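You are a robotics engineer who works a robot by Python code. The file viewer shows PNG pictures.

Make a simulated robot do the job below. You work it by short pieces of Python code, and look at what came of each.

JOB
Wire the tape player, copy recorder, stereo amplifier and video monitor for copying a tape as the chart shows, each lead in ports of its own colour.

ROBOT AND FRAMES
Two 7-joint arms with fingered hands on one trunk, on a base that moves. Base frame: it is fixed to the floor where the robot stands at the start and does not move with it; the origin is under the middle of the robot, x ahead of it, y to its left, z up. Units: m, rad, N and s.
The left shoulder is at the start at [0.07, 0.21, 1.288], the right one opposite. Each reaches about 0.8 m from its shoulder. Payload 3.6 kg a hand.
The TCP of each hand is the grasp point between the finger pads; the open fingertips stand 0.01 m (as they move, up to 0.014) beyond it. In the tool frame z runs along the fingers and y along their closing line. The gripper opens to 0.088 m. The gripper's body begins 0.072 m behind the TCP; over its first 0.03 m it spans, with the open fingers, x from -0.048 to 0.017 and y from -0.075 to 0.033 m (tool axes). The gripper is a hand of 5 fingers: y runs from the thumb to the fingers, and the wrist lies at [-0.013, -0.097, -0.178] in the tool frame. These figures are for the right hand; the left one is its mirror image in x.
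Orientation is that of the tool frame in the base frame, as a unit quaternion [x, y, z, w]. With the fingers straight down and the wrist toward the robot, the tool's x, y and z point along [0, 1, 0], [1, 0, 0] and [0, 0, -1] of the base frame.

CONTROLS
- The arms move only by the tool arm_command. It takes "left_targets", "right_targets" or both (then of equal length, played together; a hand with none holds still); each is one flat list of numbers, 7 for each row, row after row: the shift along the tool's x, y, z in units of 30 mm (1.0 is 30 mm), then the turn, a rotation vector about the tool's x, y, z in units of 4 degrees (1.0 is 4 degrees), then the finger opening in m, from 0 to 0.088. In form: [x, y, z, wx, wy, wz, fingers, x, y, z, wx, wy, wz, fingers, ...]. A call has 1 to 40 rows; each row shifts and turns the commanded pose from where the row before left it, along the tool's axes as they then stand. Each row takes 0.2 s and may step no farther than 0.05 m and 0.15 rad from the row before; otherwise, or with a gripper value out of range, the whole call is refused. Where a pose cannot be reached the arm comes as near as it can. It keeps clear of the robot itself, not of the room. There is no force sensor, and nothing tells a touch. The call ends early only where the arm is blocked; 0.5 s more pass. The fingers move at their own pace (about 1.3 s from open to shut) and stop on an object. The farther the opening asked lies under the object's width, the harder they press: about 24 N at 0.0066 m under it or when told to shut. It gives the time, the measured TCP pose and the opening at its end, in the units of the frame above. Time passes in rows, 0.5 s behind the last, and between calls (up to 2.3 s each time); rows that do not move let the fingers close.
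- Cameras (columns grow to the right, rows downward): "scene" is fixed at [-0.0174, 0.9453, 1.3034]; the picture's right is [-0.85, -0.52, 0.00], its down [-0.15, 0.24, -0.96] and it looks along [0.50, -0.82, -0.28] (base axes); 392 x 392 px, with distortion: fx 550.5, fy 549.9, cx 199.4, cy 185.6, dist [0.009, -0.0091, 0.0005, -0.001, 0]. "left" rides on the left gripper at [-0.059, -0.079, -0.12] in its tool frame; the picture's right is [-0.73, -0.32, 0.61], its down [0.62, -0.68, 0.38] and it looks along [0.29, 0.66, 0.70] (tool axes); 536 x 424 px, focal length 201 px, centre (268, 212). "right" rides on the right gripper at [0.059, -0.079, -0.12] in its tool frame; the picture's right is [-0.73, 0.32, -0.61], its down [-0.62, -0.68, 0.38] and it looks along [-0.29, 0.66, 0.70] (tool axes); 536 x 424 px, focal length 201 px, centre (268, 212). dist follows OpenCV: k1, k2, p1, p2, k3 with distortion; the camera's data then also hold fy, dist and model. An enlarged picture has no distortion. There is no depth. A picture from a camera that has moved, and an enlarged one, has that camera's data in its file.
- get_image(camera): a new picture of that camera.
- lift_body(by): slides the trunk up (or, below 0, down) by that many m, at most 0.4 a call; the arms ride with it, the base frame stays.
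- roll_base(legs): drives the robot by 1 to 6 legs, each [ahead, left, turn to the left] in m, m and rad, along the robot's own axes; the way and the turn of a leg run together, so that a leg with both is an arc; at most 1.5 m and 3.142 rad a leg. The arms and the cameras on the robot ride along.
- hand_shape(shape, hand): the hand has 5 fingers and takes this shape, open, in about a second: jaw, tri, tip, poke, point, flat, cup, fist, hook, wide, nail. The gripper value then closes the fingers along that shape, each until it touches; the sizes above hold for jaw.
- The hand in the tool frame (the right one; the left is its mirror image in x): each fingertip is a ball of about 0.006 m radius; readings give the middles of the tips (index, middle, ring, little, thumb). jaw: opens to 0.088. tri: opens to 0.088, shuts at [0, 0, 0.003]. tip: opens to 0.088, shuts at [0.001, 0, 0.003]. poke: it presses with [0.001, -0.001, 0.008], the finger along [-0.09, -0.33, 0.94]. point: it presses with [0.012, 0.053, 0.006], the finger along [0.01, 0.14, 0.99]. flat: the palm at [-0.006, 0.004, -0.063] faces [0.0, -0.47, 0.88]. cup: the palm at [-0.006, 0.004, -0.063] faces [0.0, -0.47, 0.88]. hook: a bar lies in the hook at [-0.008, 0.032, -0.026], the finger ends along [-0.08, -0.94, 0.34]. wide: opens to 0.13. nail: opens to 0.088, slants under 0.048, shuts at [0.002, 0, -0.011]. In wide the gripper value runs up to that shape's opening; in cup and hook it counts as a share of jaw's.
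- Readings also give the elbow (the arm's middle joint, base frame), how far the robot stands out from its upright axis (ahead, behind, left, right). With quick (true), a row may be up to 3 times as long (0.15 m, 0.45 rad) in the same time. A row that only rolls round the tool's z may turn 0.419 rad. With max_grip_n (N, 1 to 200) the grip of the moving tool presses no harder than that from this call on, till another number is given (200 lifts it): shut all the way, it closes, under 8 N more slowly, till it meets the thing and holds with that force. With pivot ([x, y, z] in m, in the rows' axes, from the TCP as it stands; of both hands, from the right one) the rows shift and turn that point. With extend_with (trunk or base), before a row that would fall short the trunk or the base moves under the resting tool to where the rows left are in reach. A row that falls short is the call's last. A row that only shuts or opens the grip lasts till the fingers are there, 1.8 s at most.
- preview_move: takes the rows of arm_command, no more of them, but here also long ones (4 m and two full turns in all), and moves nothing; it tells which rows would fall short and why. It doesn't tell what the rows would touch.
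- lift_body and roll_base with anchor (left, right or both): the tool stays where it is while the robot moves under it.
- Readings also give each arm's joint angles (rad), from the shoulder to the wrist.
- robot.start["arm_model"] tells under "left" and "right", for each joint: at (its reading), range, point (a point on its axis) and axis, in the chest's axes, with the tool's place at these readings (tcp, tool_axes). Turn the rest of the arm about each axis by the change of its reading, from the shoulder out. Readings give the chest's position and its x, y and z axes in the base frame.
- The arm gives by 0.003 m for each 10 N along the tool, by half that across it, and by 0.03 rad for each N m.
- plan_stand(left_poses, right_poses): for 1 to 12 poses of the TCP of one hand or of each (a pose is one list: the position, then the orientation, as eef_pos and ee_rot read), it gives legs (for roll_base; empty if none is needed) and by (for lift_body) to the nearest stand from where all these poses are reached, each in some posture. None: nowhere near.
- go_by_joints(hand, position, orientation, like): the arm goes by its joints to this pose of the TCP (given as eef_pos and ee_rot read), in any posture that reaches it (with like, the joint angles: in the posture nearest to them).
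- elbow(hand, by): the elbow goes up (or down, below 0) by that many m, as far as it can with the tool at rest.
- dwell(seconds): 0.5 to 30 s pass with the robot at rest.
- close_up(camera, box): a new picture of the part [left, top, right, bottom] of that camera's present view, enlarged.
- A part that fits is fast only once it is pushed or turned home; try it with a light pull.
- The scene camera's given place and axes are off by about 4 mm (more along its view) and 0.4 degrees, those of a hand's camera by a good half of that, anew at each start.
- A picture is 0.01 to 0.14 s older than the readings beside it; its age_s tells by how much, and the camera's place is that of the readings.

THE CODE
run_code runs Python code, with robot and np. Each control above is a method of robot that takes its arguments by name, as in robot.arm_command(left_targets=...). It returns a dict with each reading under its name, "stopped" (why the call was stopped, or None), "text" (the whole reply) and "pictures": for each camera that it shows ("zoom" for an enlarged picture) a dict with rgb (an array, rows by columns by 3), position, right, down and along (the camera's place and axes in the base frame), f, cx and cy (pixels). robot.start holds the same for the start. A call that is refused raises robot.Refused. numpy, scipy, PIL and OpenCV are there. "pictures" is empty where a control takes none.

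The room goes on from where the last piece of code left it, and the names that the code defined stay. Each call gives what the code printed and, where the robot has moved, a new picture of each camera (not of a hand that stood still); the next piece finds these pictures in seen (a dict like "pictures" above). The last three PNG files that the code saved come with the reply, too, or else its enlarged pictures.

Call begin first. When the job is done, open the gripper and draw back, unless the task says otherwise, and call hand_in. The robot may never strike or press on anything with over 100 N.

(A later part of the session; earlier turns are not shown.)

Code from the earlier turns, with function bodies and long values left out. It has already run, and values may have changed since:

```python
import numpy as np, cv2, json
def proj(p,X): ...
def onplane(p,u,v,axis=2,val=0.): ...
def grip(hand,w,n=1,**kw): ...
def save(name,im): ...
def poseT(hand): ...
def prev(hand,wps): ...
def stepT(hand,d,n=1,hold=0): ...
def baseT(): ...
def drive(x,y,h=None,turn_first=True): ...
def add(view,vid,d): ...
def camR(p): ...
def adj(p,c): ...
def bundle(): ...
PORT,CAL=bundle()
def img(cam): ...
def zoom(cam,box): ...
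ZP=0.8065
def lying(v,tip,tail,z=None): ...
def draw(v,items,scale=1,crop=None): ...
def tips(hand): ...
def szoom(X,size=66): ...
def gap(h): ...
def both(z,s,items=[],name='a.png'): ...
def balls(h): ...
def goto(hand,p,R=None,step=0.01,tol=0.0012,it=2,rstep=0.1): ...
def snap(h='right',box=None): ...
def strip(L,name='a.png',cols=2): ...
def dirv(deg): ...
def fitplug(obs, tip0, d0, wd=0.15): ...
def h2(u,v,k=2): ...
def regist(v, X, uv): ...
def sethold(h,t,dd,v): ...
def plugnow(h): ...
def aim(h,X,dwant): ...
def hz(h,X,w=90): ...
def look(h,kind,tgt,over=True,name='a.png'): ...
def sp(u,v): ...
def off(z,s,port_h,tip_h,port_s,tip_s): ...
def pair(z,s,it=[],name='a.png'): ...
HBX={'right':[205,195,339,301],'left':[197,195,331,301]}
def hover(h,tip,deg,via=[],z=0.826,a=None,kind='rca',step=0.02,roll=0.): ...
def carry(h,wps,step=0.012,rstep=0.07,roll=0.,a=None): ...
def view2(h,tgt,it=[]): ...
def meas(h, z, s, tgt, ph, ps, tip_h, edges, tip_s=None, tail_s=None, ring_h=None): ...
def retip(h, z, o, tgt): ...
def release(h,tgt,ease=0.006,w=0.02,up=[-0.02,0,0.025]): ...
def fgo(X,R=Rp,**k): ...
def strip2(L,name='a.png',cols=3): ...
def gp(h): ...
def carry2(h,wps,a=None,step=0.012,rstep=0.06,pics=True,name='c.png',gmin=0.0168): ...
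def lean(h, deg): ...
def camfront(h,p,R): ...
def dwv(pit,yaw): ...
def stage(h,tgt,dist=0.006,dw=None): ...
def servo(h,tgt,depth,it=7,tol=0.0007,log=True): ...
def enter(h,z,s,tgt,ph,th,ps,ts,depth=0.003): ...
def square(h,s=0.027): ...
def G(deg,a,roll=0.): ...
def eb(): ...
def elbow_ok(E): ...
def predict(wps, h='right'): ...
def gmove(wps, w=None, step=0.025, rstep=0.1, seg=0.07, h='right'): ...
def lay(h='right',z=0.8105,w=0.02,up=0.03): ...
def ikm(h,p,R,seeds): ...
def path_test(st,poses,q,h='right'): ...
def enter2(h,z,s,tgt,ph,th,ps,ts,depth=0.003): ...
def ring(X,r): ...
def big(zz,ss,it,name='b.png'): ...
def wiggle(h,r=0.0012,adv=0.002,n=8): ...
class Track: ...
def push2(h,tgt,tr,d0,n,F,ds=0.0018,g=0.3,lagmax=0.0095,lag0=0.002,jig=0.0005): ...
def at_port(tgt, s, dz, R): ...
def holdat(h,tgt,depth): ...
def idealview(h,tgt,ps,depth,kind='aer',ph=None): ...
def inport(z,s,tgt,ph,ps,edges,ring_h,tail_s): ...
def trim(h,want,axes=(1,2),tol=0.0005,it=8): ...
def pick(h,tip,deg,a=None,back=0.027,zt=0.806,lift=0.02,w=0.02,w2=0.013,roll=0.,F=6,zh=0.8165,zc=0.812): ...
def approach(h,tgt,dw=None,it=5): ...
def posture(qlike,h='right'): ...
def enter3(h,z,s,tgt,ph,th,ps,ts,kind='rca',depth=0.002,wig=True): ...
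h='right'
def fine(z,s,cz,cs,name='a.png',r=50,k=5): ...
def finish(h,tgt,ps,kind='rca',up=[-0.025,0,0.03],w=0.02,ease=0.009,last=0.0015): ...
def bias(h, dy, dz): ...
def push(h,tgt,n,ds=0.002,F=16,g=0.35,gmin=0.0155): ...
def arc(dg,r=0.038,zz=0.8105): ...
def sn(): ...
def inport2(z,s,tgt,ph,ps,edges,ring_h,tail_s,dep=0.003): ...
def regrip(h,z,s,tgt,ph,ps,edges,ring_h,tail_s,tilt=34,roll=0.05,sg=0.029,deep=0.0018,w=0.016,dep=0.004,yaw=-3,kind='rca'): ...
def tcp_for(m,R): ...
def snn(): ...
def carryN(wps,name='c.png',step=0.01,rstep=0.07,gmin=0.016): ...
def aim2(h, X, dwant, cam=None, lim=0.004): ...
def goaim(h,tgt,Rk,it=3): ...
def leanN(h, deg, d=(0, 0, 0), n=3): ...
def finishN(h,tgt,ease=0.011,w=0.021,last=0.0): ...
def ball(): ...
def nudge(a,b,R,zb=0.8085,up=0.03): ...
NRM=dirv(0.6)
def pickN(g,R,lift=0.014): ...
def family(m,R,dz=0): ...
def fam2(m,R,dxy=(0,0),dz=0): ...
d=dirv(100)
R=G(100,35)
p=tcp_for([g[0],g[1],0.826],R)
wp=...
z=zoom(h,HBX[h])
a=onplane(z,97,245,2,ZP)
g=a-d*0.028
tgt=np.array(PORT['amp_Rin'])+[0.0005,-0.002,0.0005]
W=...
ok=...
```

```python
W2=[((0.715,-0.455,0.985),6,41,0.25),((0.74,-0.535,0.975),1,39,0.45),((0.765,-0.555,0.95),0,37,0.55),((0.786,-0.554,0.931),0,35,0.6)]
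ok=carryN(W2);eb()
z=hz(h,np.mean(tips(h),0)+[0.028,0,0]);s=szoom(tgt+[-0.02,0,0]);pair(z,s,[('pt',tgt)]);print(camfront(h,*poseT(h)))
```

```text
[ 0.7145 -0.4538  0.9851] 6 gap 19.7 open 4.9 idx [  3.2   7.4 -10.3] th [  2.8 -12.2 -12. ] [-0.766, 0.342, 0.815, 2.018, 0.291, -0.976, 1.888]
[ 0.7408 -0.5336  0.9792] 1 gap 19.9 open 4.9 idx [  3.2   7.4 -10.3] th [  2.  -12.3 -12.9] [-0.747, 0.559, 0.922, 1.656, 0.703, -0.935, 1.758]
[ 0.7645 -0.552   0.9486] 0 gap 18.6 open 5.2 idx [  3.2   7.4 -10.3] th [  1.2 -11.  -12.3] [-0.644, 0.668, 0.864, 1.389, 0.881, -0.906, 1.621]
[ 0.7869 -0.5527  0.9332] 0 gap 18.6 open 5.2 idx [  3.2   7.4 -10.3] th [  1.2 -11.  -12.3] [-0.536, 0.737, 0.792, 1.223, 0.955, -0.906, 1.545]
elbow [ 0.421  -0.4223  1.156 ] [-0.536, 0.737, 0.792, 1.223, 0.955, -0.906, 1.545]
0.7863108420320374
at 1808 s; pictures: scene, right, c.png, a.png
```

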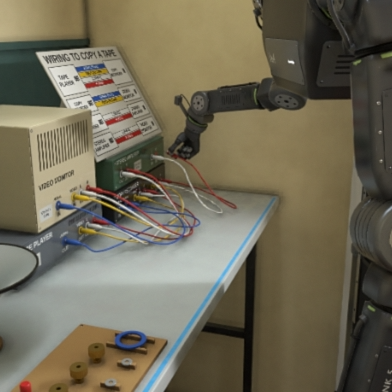

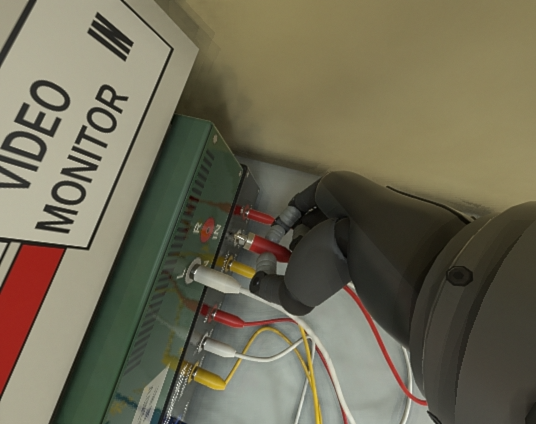

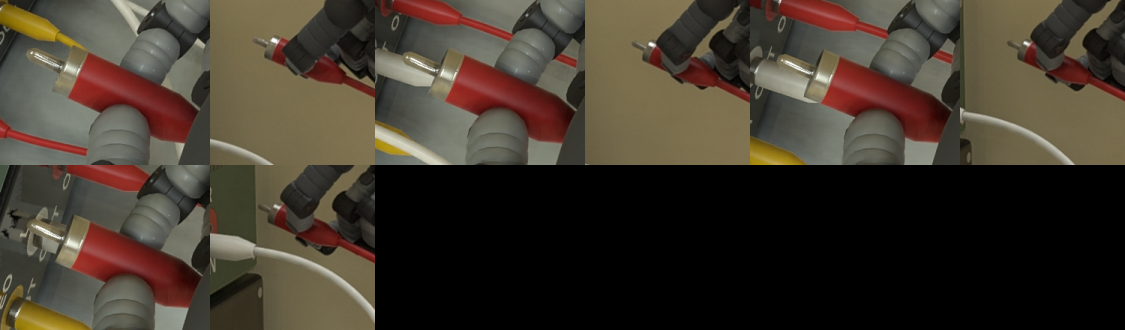

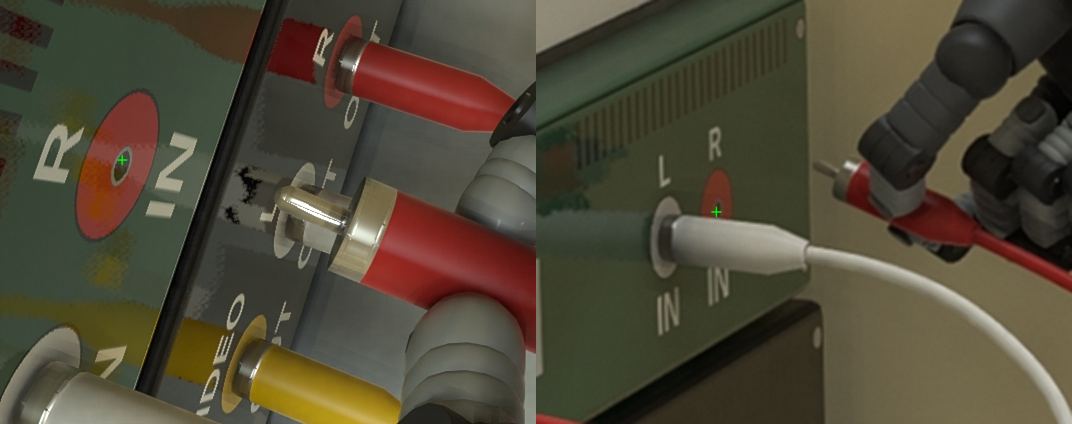

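```python
zz,ss,t,dd=meas(h,z,s,tgt,(122,166),(717.5,209),(276,193),[(398,191),(455,214),(361,281),(420,306)],tip_s=(814,163),tail_s=(976,233),ring_h=(379,236))
pair(zz,ss,[('rca',t,dd)])
pk,Rk,k=aim2(h,tgt,NRM,cam=0.853,lim=0.006);print(pk,k,np.degrees(np.arcsin(Rk[0,2])),Rk, camfront(h,pk,Rk), pk+Rk@np.array([0.059,-0.079,-0.12]))
predict([(pk-NRM*0.005,Rk),(pk+NRM*0.012,Rk)])
v=img(h);print('chart lower edge on amp top',onplane(v,172,115,2,0.975),onplane(v,60,400,2,0.975))
```

```text
tip [ 0.8123 -0.5558  0.941 ] yaw -4.9 pitch 16.9 maxres 0.9
offset [ 25.2   3.3 -13. ] axis-mid [-0.1 -1.   0.1]
[ 0.813  -0.5462  0.9158] 4 22.426978519244607 [[ 0.9203 -0.0867  0.3815]
 [-0.2788 -0.8293  0.4842]
 [ 0.2744 -0.552  -0.7874]] 0.8459973273315616 [ 0.8283 -0.5552  1.0701]
  pred [ 0.808 -0.546  0.916] q [-0.35  0.92  0.57  0.99  0.96 -1.08  1.52] err 0.000 elbow [ 0.48 -0.43  1.18] 
  pred [ 0.825 -0.546  0.916] q [-0.24  0.95  0.5   0.9   0.96 -1.07  1.49] err 0.000 elbow [ 0.5  -0.42  1.18] 
chart lower edge on amp top [ 0.8636 -0.6131  0.975 ] [ 0.8608 -0.4503  0.975 ]
at 1808 s; pictures: a.png
```

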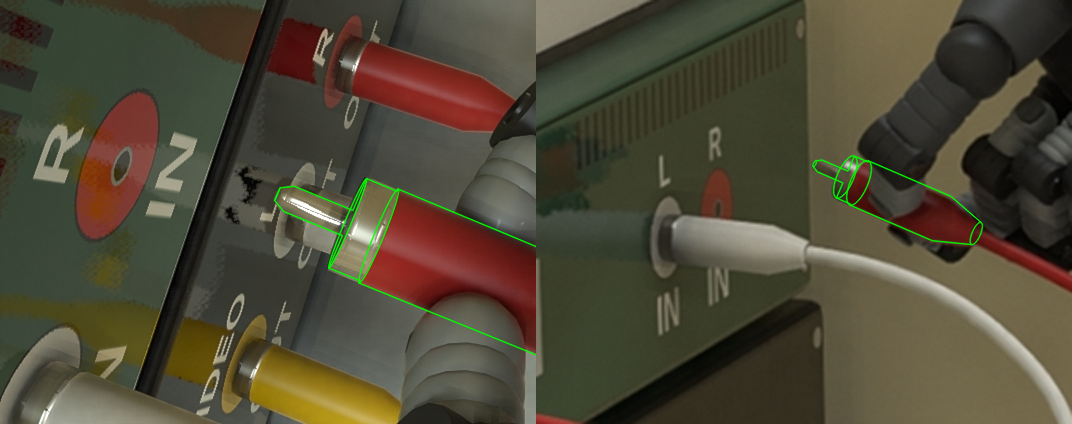

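```python
z,s=goaim(h,tgt,Rk)
u=proj(z,tgt);print(u);fine(z,s,(int(u[0])+10,int(u[1])+5),(730,208),name='b.png')
```

```text
cam at touch 0.8459976014847341
 off [ 2.3 -0.4 -0.6] off [ 2.1 -0.6 -0.6] off [2.6 0.4 0.7]
pred off [2.6 0.4 0.7] gap 19.4 open 5.2 idx [  3.2   7.4 -10.3] th [  2.1 -11.9 -12.3]
[181.2262 178.9751]
at 1812 s; pictures: scene, right, a.png, b.png
```

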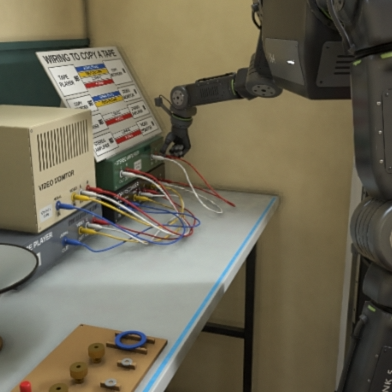

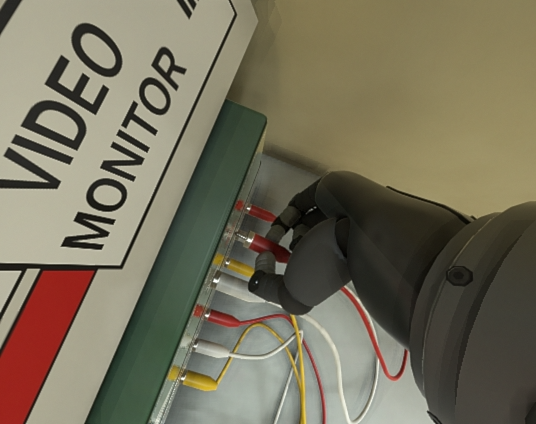

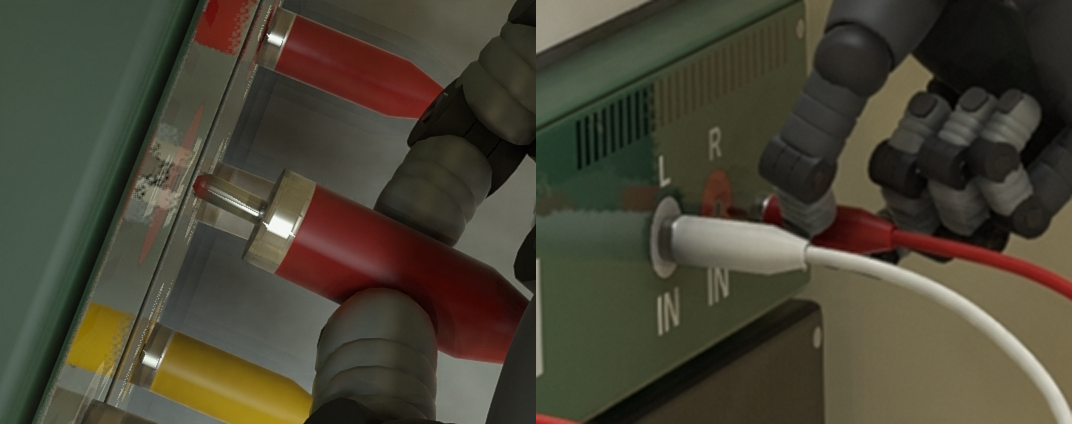

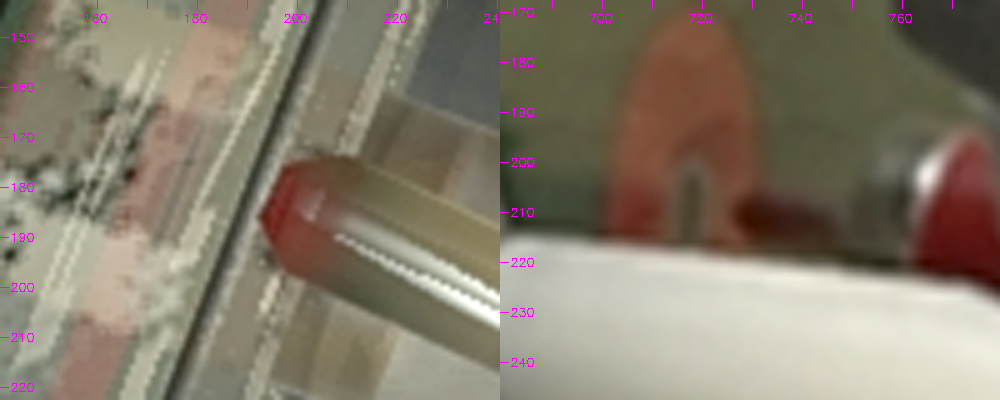

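```python
z,s=enter3(h,z,s,tgt,(174.5,183.5),(194.5,181.5),(717.7,209),(727,210),'rca',depth=0.003,wig=False);print(camfront(h,*poseT(h)))
u=proj(z,tgt);fine(z,s,(int(u[0])+10,int(u[1])),(730,208),name='b.png')
```

```text
port [ 0.8375 -0.552   0.9289] [0.0006, 0.0006] tip [ 0.8354 -0.5531  0.9285] [0.0006, 0.0006] offset mm [2.1 1.  0.3]
 off [2.6 1.1 0.4] off [ 2.2 -0.1 -1.1] off [ 2.3 -0.2 -1.1] off [ 2.   0.4 -1. ] off [ 1.9  0.3 -1.1]
[-2.  -0.7  0.1]
gap 19.3 open 5.3 idx [  3.2   7.4 -10.3] th [  2.  -11.9 -10.7] [ 0.8144 -0.5448  0.9156]
0.8486686969823939
at 1817 s; pictures: scene, right, a.png, b.png
```

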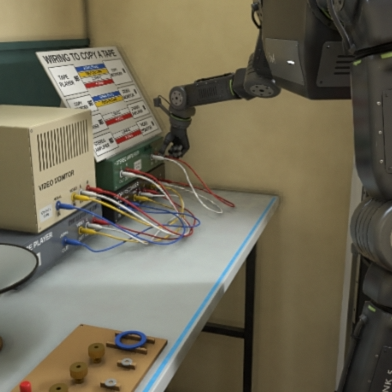

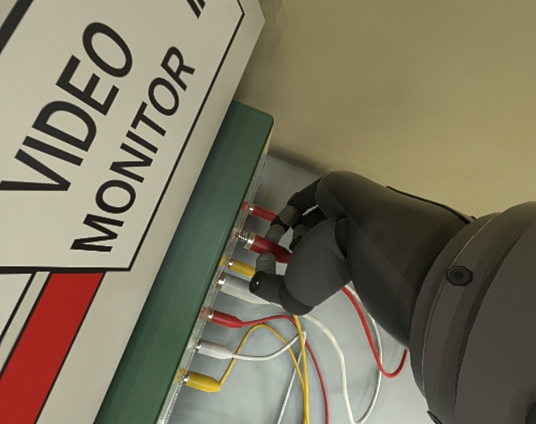

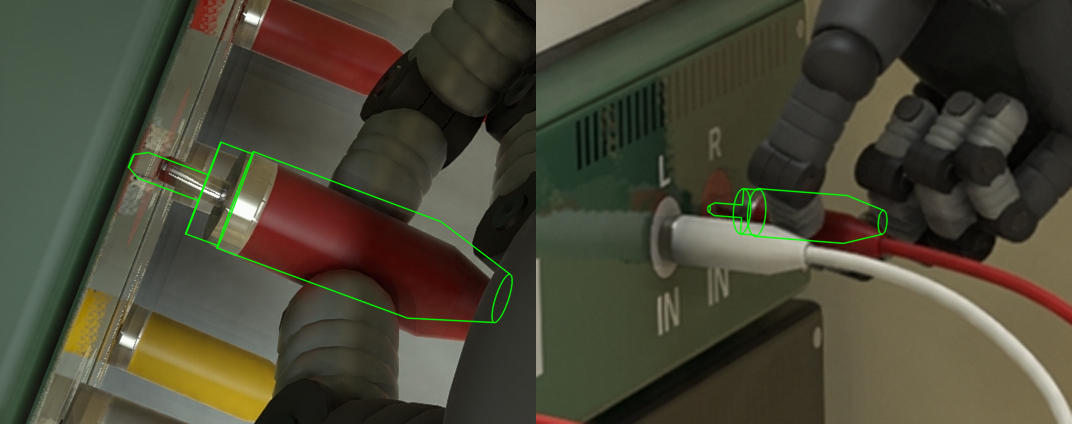

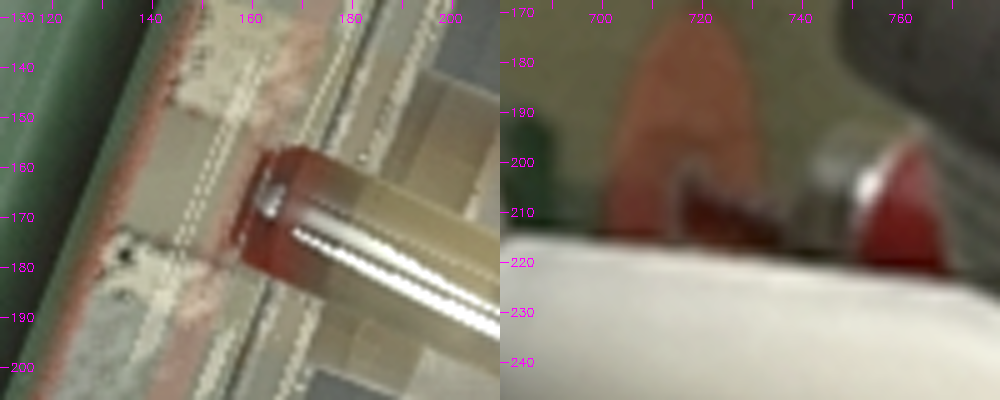

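```python
t,dd,cor=inport2(z,s,tgt,(160.5,167.5),(717.7,209),[(278,165),(330,187),(240,255),(295,280)],(259,210),(881,246),dep=0.001)
stepT(h,[0.001,cor[1]*0.4,cor[2]*0.45],n=2,hold=1)
stepT(h,[0.001,cor[1]*0.35,cor[2]*0.45],n=2,hold=1)
grip(h,0.0,n=1,max_grip_n=15);print(gap(h))
z,s=idealview(h,tgt,(717.7,209),0.003,'rca');print(camfront(h,*poseT(h)))
```

```text
tip [ 0.8383 -0.5527  0.9282] yaw -3.1 pitch 6.9 maxres 1.7
depth 0.7 s 25.6 move hand dy dz [-1.6  3. ]
gap 18.2 open 4.8 idx [  4.1   6.8 -10.2] th [  1.8 -11.2 -12.1]
gap 18.2 open 4.8 idx [  4.1   6.8 -10.2] th [  1.8 -11.2 -12.1] [ 0.8154 -0.5449  0.9174]
0.8499384308386022
at 1819 s; pictures: scene, a.png
```

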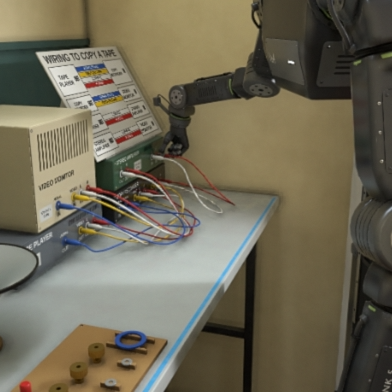

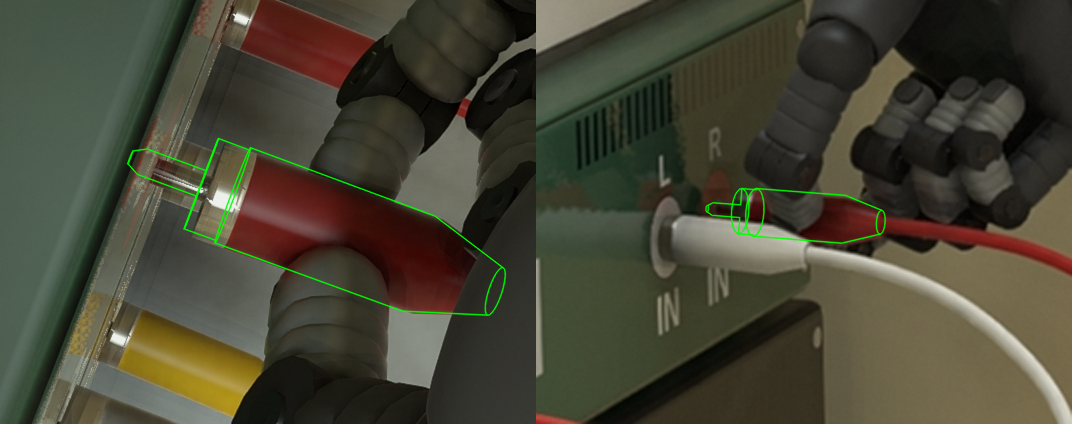

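```python
holdat(h,tgt,0.0023);bias(h,0.0007,0.0)
push(h,tgt,4,ds=0.002,F=17,g=0.6,gmin=0.015)
z,s=idealview(h,tgt,(717.7,209),0.009,'rca');print(camfront(h,*poseT(h)))
```

```text
F 17 gap 18.2 open 4.3 
 off [-2.8  0.7 -0.2] gap 17.2 open 4.1 
 off [-4.3  2.4 -0.2] gap 16.3 open 4.2 
 off [-5.8  0.9  0.7] gap 16.3 open 4.3 
 off [-5.2  0.4  0.1] gap 18.7 open 4.3 
gap 18.7 open 4.3 idx [  3.2   8.2 -10.1] th [  1.3 -10.3 -12. ] [ 0.8183 -0.5445  0.9173]
0.8526858259662089
at 1822 s; pictures: scene, right, a.png
```

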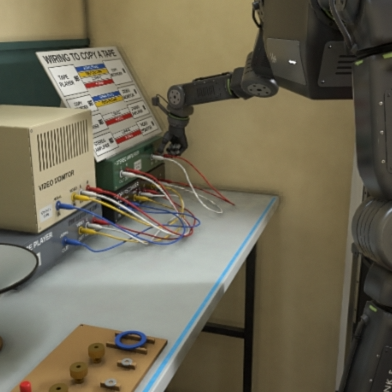

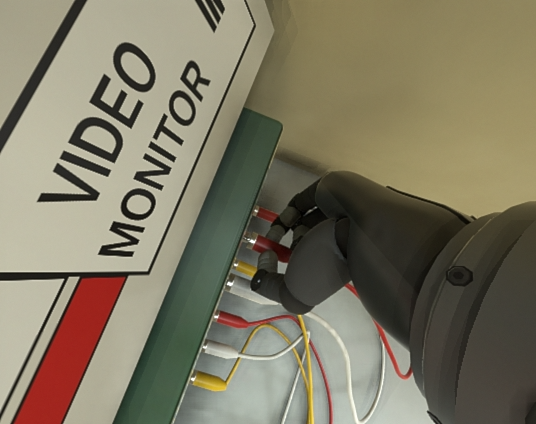

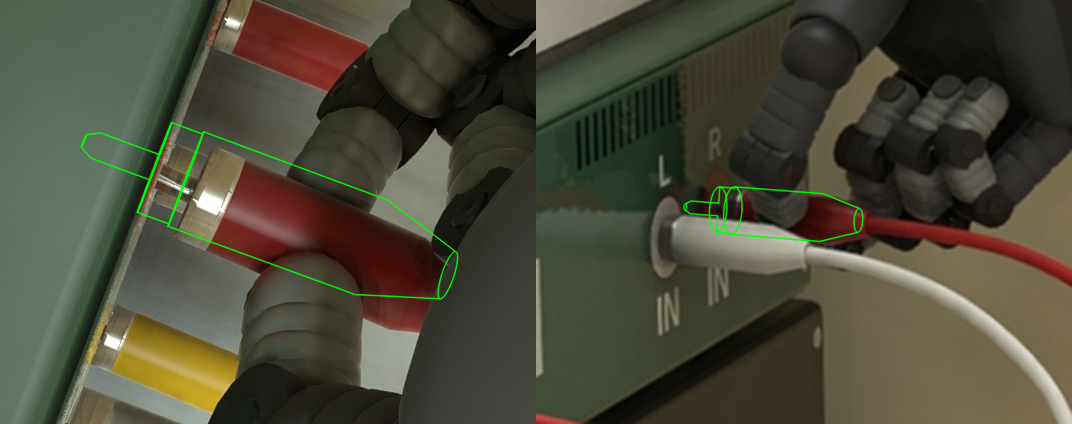

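```python
t,dd,cor=inport2(z,s,tgt,(158,179),(717.7,209),[(245,160),(400,226),(207,249),(255,271)],(226,204),(872,225),dep=0.005)
bias(h,cor[1]*0.8,cor[2]*0.8)
stepT(h,[0.001,cor[1]*0.8,cor[2]*0.8],n=2,hold=2);print(np.round((tgt-plugnow(h)[0])*1000,1),gap(h))
push(h,tgt,1,ds=0.002,F=None,g=0.5,gmin=0.015)
z,s=idealview(h,tgt,(717.7,209),0.009,'rca');print(camfront(h,*poseT(h)))
```

```text
tip [ 0.8423 -0.553   0.9281] yaw -2.0 pitch 0.8 maxres 1.3
depth 4.7 s 26.0 move hand dy dz [-1.   0.3]
[-6.4  1.4  0.4] gap 18.7 open 4.3 idx [  3.2   8.2 -10.1] th [  1.3 -10.3 -12. ]
 off [-10.2  -0.5   1.2] gap 19.3 open 4.4 
gap 19.3 open 4.4 idx [  3.2   8.2 -10.1] th [  2.1 -11.  -12. ] [ 0.8233 -0.5444  0.9164]
0.8576319983131909
at 1824 s; pictures: scene, right, a.png
```

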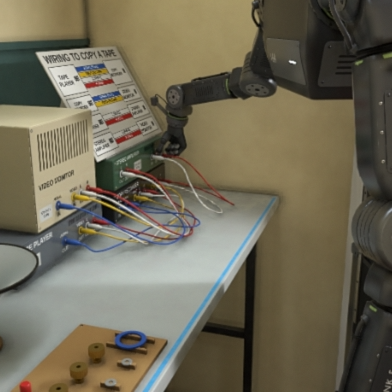

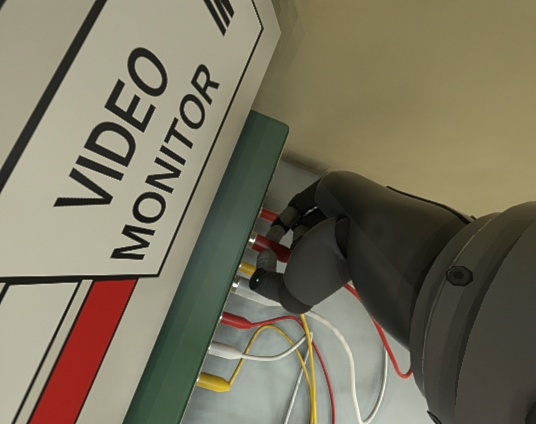

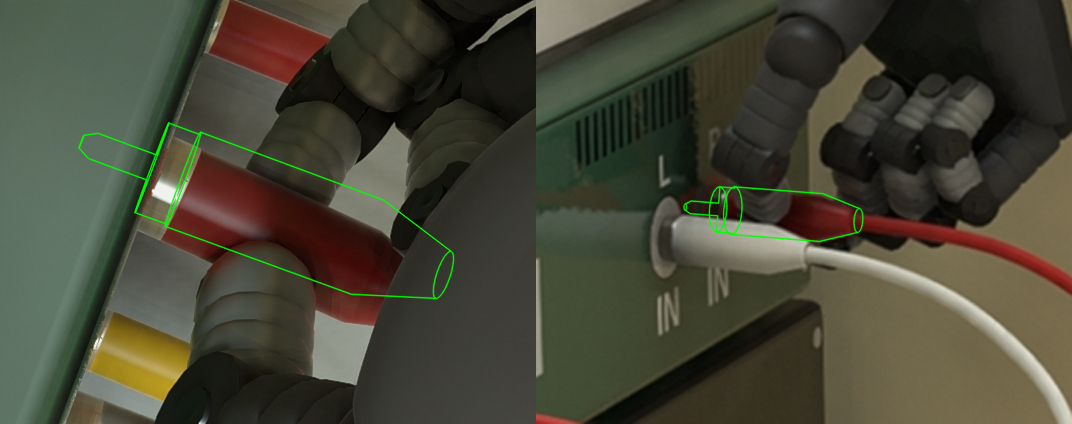

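```python
z,s=finishN(h,tgt,ease=0.010,last=0.0015)
```

```text
[-10.5  -0.7   1.2] gap 19.7 open 4.6 idx [  3.2   8.2 -10.1] th [  2.6 -11.2 -13.3]
eased [-7.  -1.6 -0.1]
at 1830 s; pictures: scene, right, b.png
```

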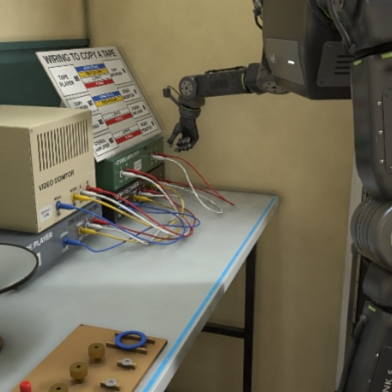

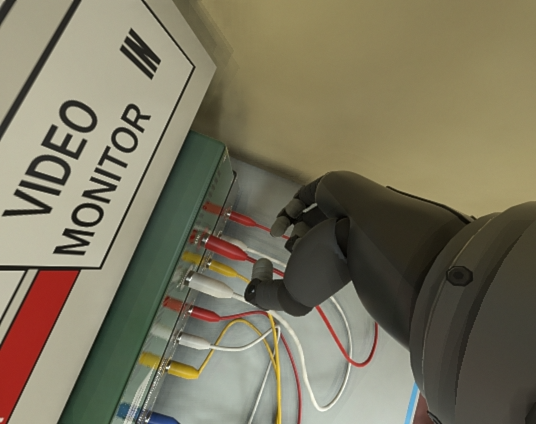

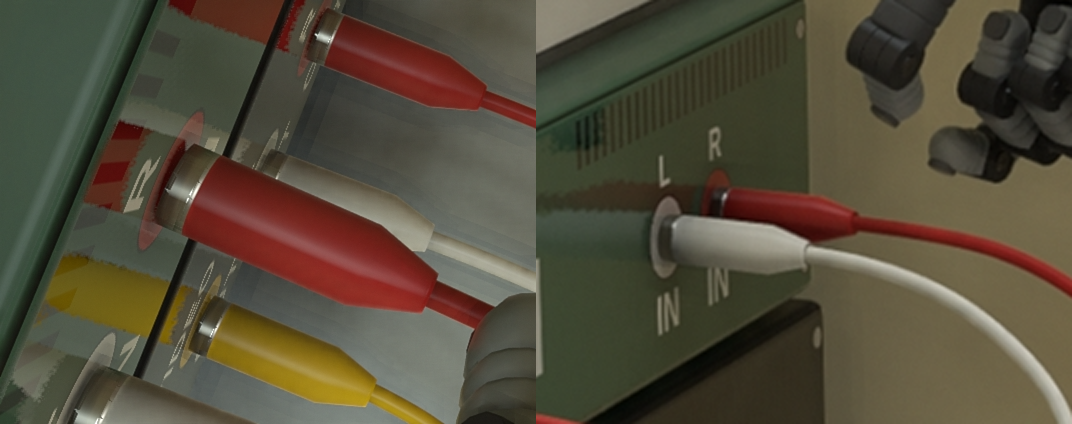

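```python
def look(Xs,w=70):
    out=[]
    for X in Xs:
        z=hz(h,np.array(X)+[-0.012,0,0],w=w);out.append(np.ascontiguousarray(z['rgb']))
    return out
print({k:np.round(v_,3) for k,v_ in PORT.items()})
R=G(0,27,0.3)
gmove([(tcp_for((0.775,-0.50,0.985),R),R)]);print(camfront(h,*poseT(h)))
v=img(h);save('a.png',cv2.resize(v['rgb'],None,fx=2,fy=2,interpolation=cv2.INTER_CUBIC))
o=look([(0.837,-0.55,0.84),(0.836,-0.42,0.84),(0.835,-0.315,0.84),(0.837,-0.535,0.928)],w=100)
save('b.png',np.vstack([np.hstack(o[:2]),np.hstack(o[2:])]))
```

```text
{'amp_Lin': array([ 0.836, -0.518,  0.928]), 'amp_Lout': array([ 0.834, -0.319,  0.929]), 'amp_Rin': array([ 0.837, -0.551,  0.928]), 'amp_Rout': array([ 0.834, -0.351,  0.928]), 'cr_Ain': array([ 0.834, -0.299,  0.841]), 'cr_Aout': array([ 0.834, -0.339,  0.841]), 'cr_Lin': array([ 0.835, -0.426,  0.841]), 'cr_Lout': array([ 0.837, -0.548,  0.84 ]), 'cr_Rin': array([ 0.836, -0.458,  0.84 ]), 'cr_Rout': array([ 0.837, -0.58 ,  0.84 ]), 'cr_Vin': array([ 0.835, -0.394,  0.841]), 'cr_Vout': array([ 0.837, -0.516,  0.84 ]), 'mon_A': array([ 0.844, -0.04 ,  0.929]), 'mon_L': array([ 0.846, -0.137,  0.929]), 'mon_R': array([ 0.846, -0.169,  0.929]), 'mon_V': array([ 0.844, -0.105,  0.929]), 'r3': array([0.687, 0.109, 0.805]), 'r5': array([0.65 , 0.077, 0.807]), 's1': array([0.842, 0.115, 0.88 ]), 's2': array([0.844, 0.115, 0.812]), 's3': array([0.836, 0.031, 0.906]), 's4': array([ 0.847, -0.201,  0.902]), 's5': array([ 0.847, -0.224,  0.88 ]), 'tp_A': array([ 0.845, -0.056,  0.84 ]), 'tp_L': array([ 0.846, -0.157,  0.841]), 'tp_R': array([ 0.846, -0.188,  0.842]), 'tp_V': array([ 0.846, -0.125,  0.841]), 'w1': array([0.814, 0.123, 0.811]), 'w1tail': array([ 0.815, -0.469,  0.804]), 'w1tip': array([ 0.81 , -0.509,  0.809]), 'w4': array([-1.302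,  1.041,  6.153]), 'y2': array([0.775, 0.081, 0.808]), 'y2tail': array([ 0.774, -0.513,  0.802]), 'y2tip': array([ 0.77 , -0.554,  0.806])}
at [ 0.7788 -0.4987  0.9738] [ 0.6 -1.9 -1. ] [-0.1 -0.2  0.1] elbow [ 0.398  -0.4415  1.1847] [-0.723, 0.763, 0.745, 1.702, 0.548, -1.159, 1.944]
0.7927891676280031
Traceback (most recent call last):
  File "code402", line 4, in look
    z=hz(h,np.array(X)+[-0.012,0,0],w=w);out.append(np.ascontiguousarray(z['rgb']))
  File "code37", line 17, in hz
    return zoom(h,[u[0]-w//2,u[1]-hh,u[0]+w//2,u[1]+hh])
  File "code21", line 3, in zoom
    def zoom(cam,box): return adj(camT(cu(cam,box),cam if cam!='scene' else None),CAL[cam])
                                       ~~^^^^^^^^^
  File "code2", line 23, in cu
    return robot.close_up(camera=cam,box=[int(b) for b in box])['pictures']['zoom']
           ~~~~~~~~~~~~~~^^^^^^^^^^^^^^^^^^^^^^^^^^^^^^^^^^^^^^
Refused: 472 is not a number from 0 to 424
at 1832 s; pictures: scene, right, a.png
```

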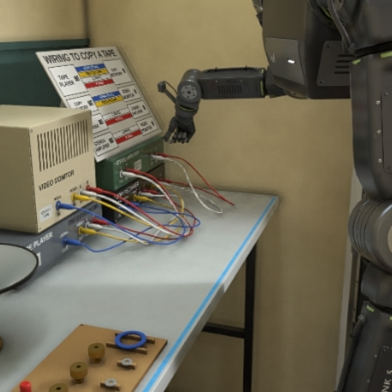

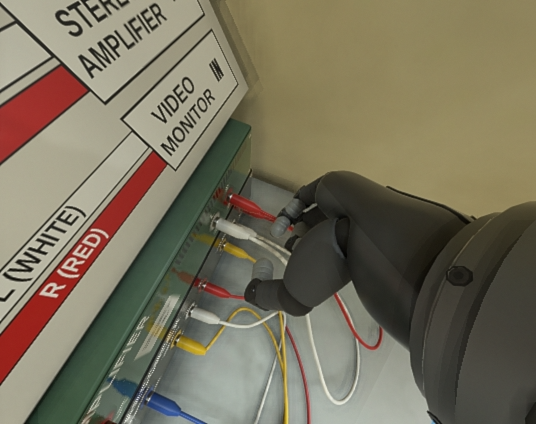

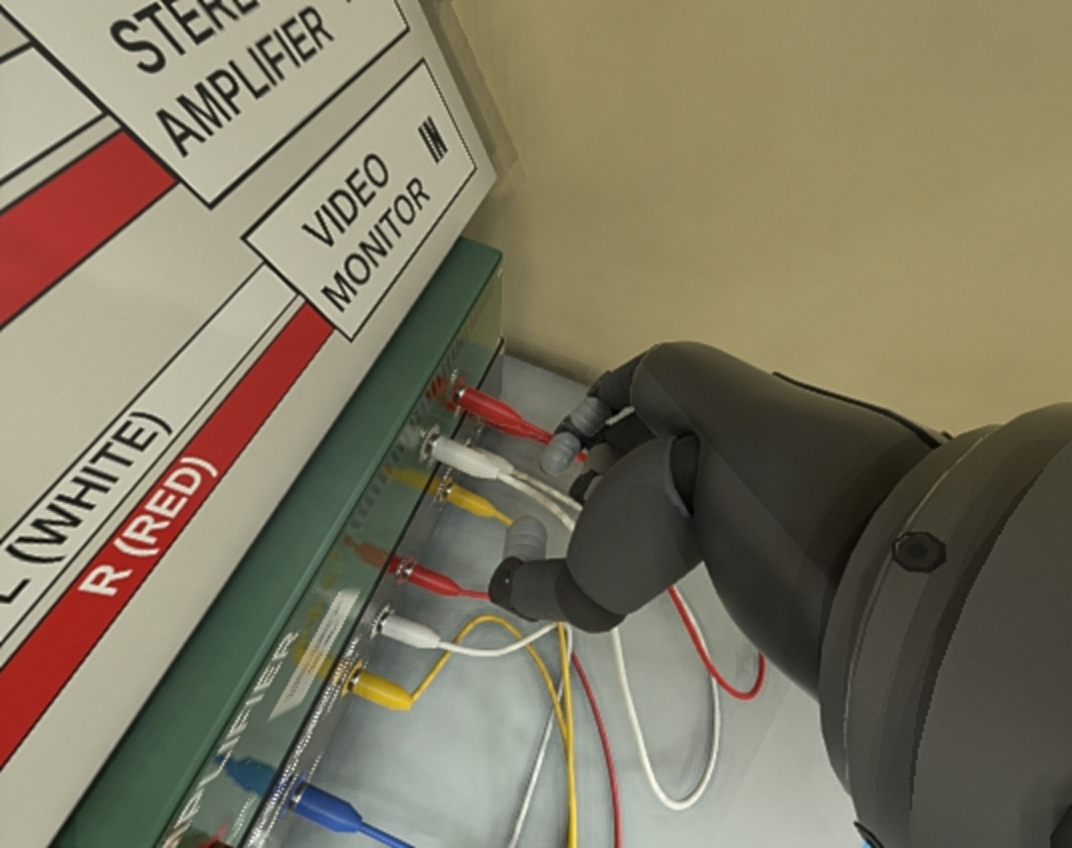

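```python
def look(Xs,w=70):
    out=[];v=img(h);hh=int(w*424/536/2+0.5)
    for X in Xs:
        u=np.round(proj(v,np.array(X)+[-0.012,0,0]));u=[int(np.clip(u[0],w//2,536-w//2)),int(np.clip(u[1],hh,424-hh))]
        z=zoom(h,[u[0]-w//2,u[1]-hh,u[0]+w//2,u[1]+hh]);im=np.ascontiguousarray(z['rgb']).astype(float)
        out.append(cv2.resize((255*np.clip(im/255*1.15,0,1)**0.85).astype(np.uint8),(536,424)))
    return out
R=G(0,24,0.3)
gmove([(tcp_for((0.785,-0.46,0.98),R),R)]);print(camfront(h,*poseT(h)))
o=look([(0.837,-0.55,0.84),(0.837,-0.535,0.928),(0.836,-0.426,0.84)],w=90)
gmove([(tcp_for((0.785,-0.40,0.98),R),R)])
o+=look([(0.835,-0.335,0.928)],w=100)
save('a.png',np.vstack([np.hstack(o[:2]),np.hstack(o[2:])]))
gmove([(tcp_for((0.785,-0.28,0.98),R),R)])
o=look([(0.835,-0.32,0.84),(0.835,-0.335,0.928)],w=80)
save('b.png',np.hstack(o))
```

```text
at [ 0.7874 -0.4567  0.9718] [-0.2  0.1  2.2] [ 0.1 -0.1 -0.1] elbow [ 0.4151 -0.4428  1.1853] [-0.689, 0.826, 0.637, 1.765, 0.536, -1.257, 2.059]
0.8090374641588328
at [ 0.7884 -0.3948  0.9659] [ 0.7  2.  -3.7] [-0.3 -0.  -0.2] elbow [ 0.4383 -0.452   1.2097] [-0.716, 0.958, 0.456, 1.881, 0.515, -1.295, 2.347]
at [ 0.7885 -0.2781  0.9713] [ 0.9 -1.3  1.7] [0.2 0.2 0.4] elbow [ 0.5297 -0.4441  1.255 ] [-0.311, 1.264, -0.197, 2.033, 0.562, -1.419, 2.855]
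at 1836 s; pictures: scene, right, a.png, b.png
```

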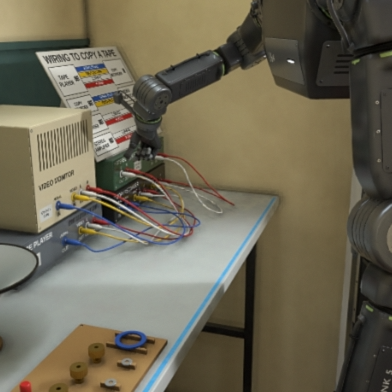

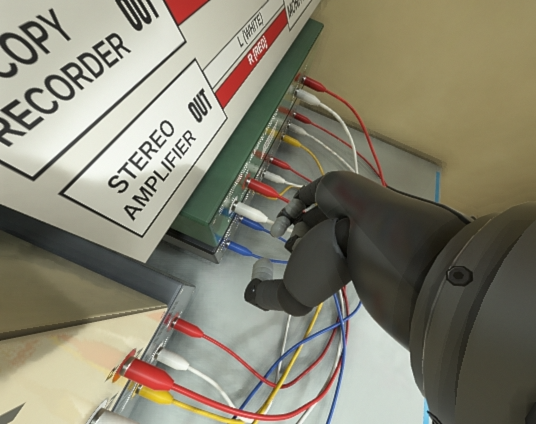

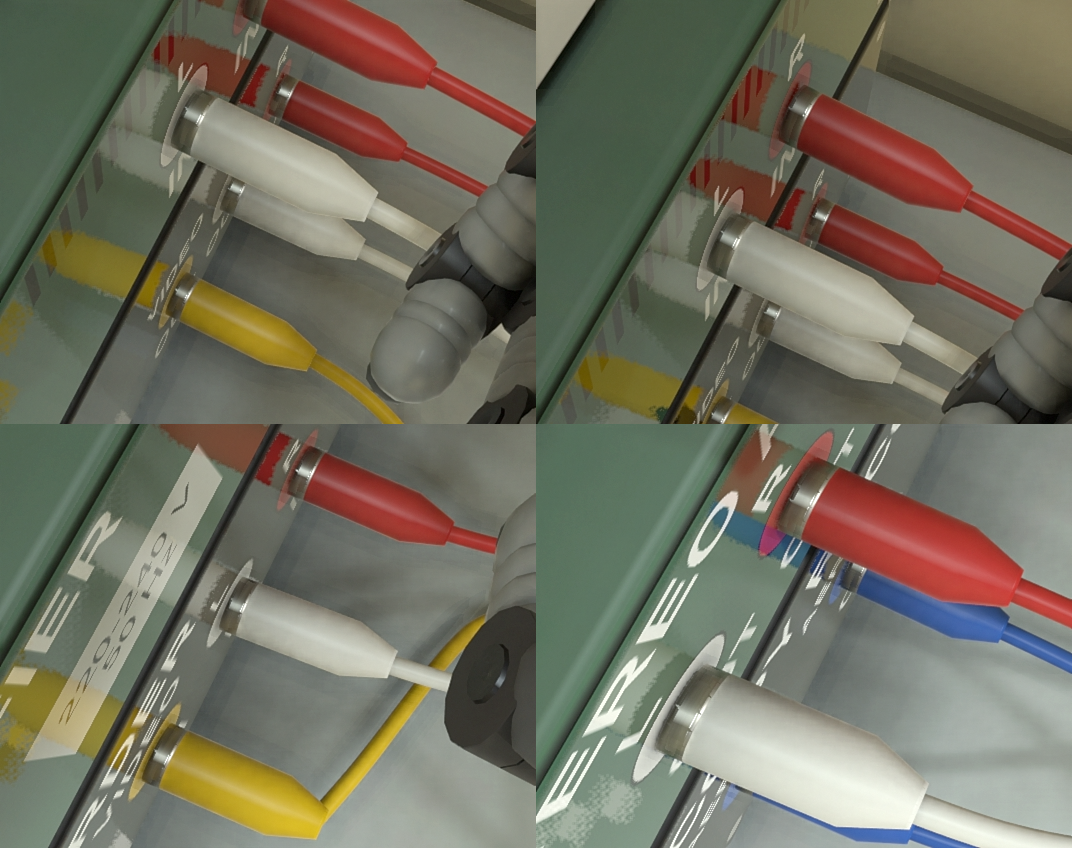

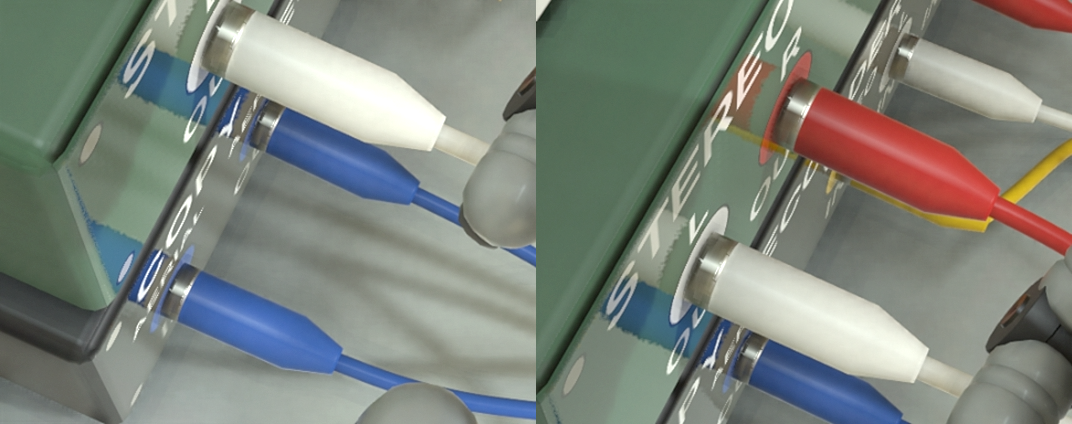

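```python
R=G(12,28,0.1)
wp=[(tcp_for((0.78,-0.25,0.99),R),R),(tcp_for((0.795,-0.13,0.985),R),R)]
predict(wp);print(camfront(h,*wp[1]))
gmove(wp);print(camfront(h,*poseT(h)))
v=img(h);save('b.png',cv2.resize(v['rgb'],None,fx=2,fy=2,interpolation=cv2.INTER_CUBIC))
o=look([(0.846,-0.137,0.929)],w=110)+look([(0.846,-0.157,0.84),(0.844,-0.04,0.929),(0.845,-0.056,0.84)],w=80)
save('a.png',np.vstack([np.hstack(o[:2]),np.hstack(o[2:])]))
```

```text
pred [ 0.783 -0.248  0.979] q [-0.07  1.24 -0.52  2.12  0.3  -1.41  2.82] err 0.055 elbow [ 0.54 -0.43  1.24] 
  pred [ 0.798 -0.128  0.974] q [ 0.68  1.01 -1.23  2.04  0.4  -1.41  2.99] err 0.146 elbow [ 0.62 -0.35  1.22] 
0.7977049770741963
at [ 0.7874 -0.255   0.9741] [ -10.7 -126.8   -0.3] [ 5.3  2.5 -3.6] elbow [ 0.5685 -0.4325  1.2814] [0.26, 1.393, -0.911, 2.091, 0.487, -1.414, 3.0]
0.7967014639396417
at 1838 s; pictures: scene, right, b.png, a.png
```

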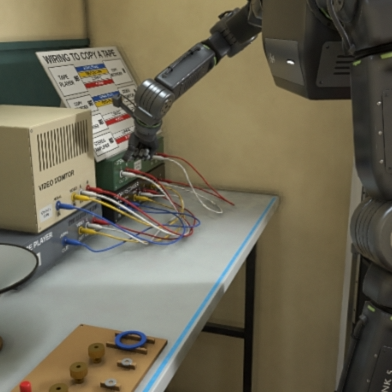

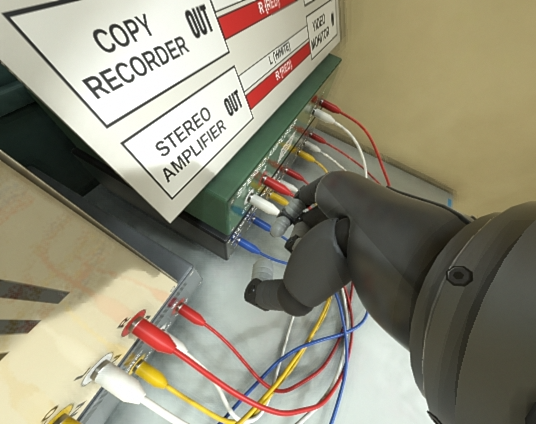

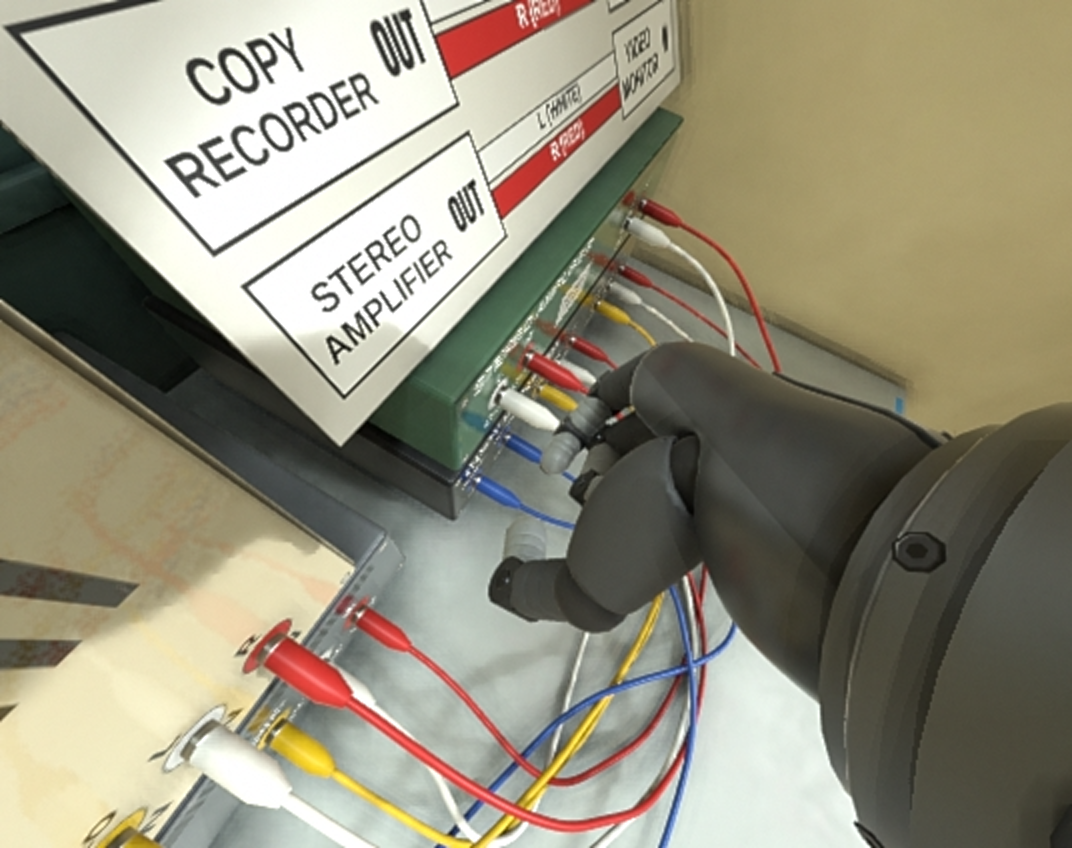

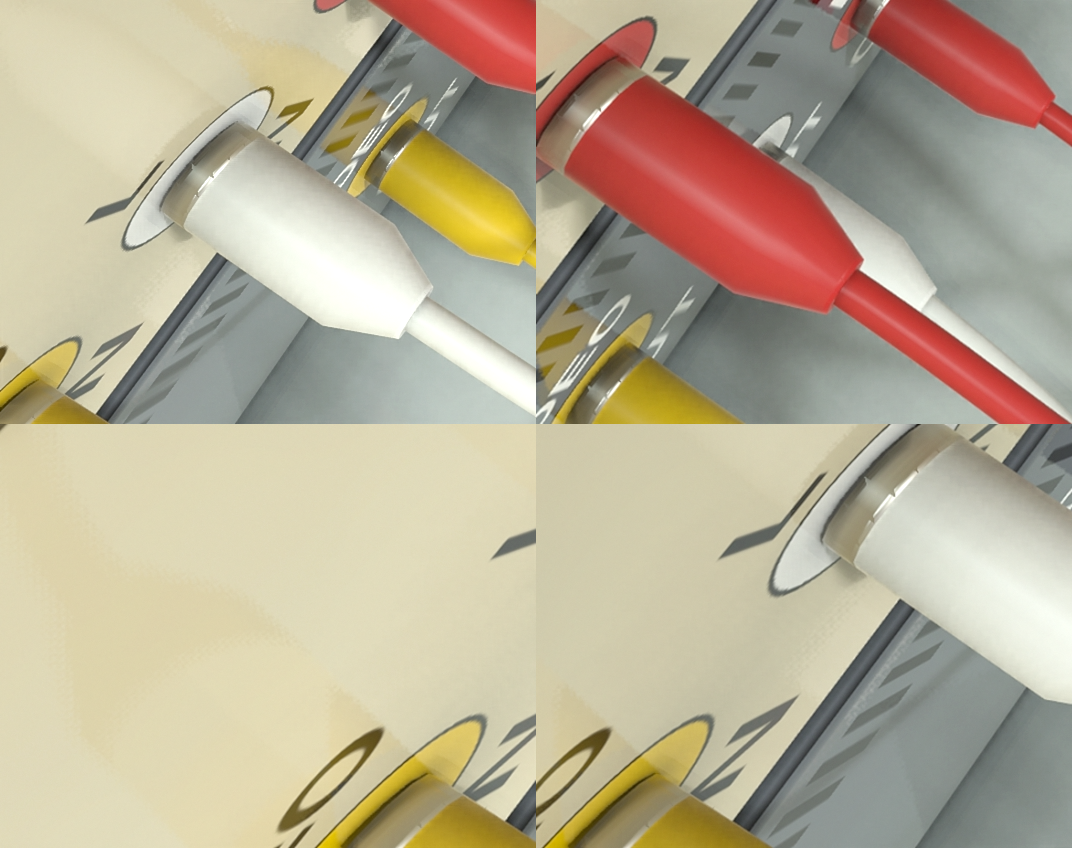

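```python
R=G(35,30,0.0)
wp=[((0.72,-0.30,1.0),G(28,30,0.0)),((0.65,-0.34,1.01),R)]
predict(wp);gmove(wp)
o=[]
for X in [(0.835,-0.045,0.929),(0.835,-0.06,0.84),(0.835,-0.137,0.929),(0.835,-0.157,0.84)]:
    s=szoom(np.array(X),size=56);o.append(cv2.resize(np.ascontiguousarray(s['rgb']),(480,480),interpolation=cv2.INTER_CUBIC))
save('a.png',np.vstack([np.hstack(o[:2]),np.hstack(o[2:])]))
v=img(h);save('b.png',cv2.resize(v['rgb'],None,fx=2,fy=2,interpolation=cv2.INTER_CUBIC))
```

```text
pred [ 0.72 -0.3   1.  ] q [ 0.11  1.69 -1.14  2.35  0.03 -1.3   3.  ] err 0.043 elbow [ 0.55 -0.46  1.36] 
  pred [ 0.65 -0.34  1.01] q [ 0.64  1.9  -1.93  2.44 -0.36 -1.14  3.  ] err 0.063 elbow [ 0.49 -0.48  1.4 ] 
at [ 0.6496 -0.3408  1.0099] [-0.4 -0.8 -0.1] [-0.1 -0.2  0.4] elbow [ 0.239  -0.4084  1.2184] [-1.159, 0.375, 0.625, 2.436, 0.04, -0.899, 1.805]
at 1843 s; pictures: scene, right, a.png, b.png
```

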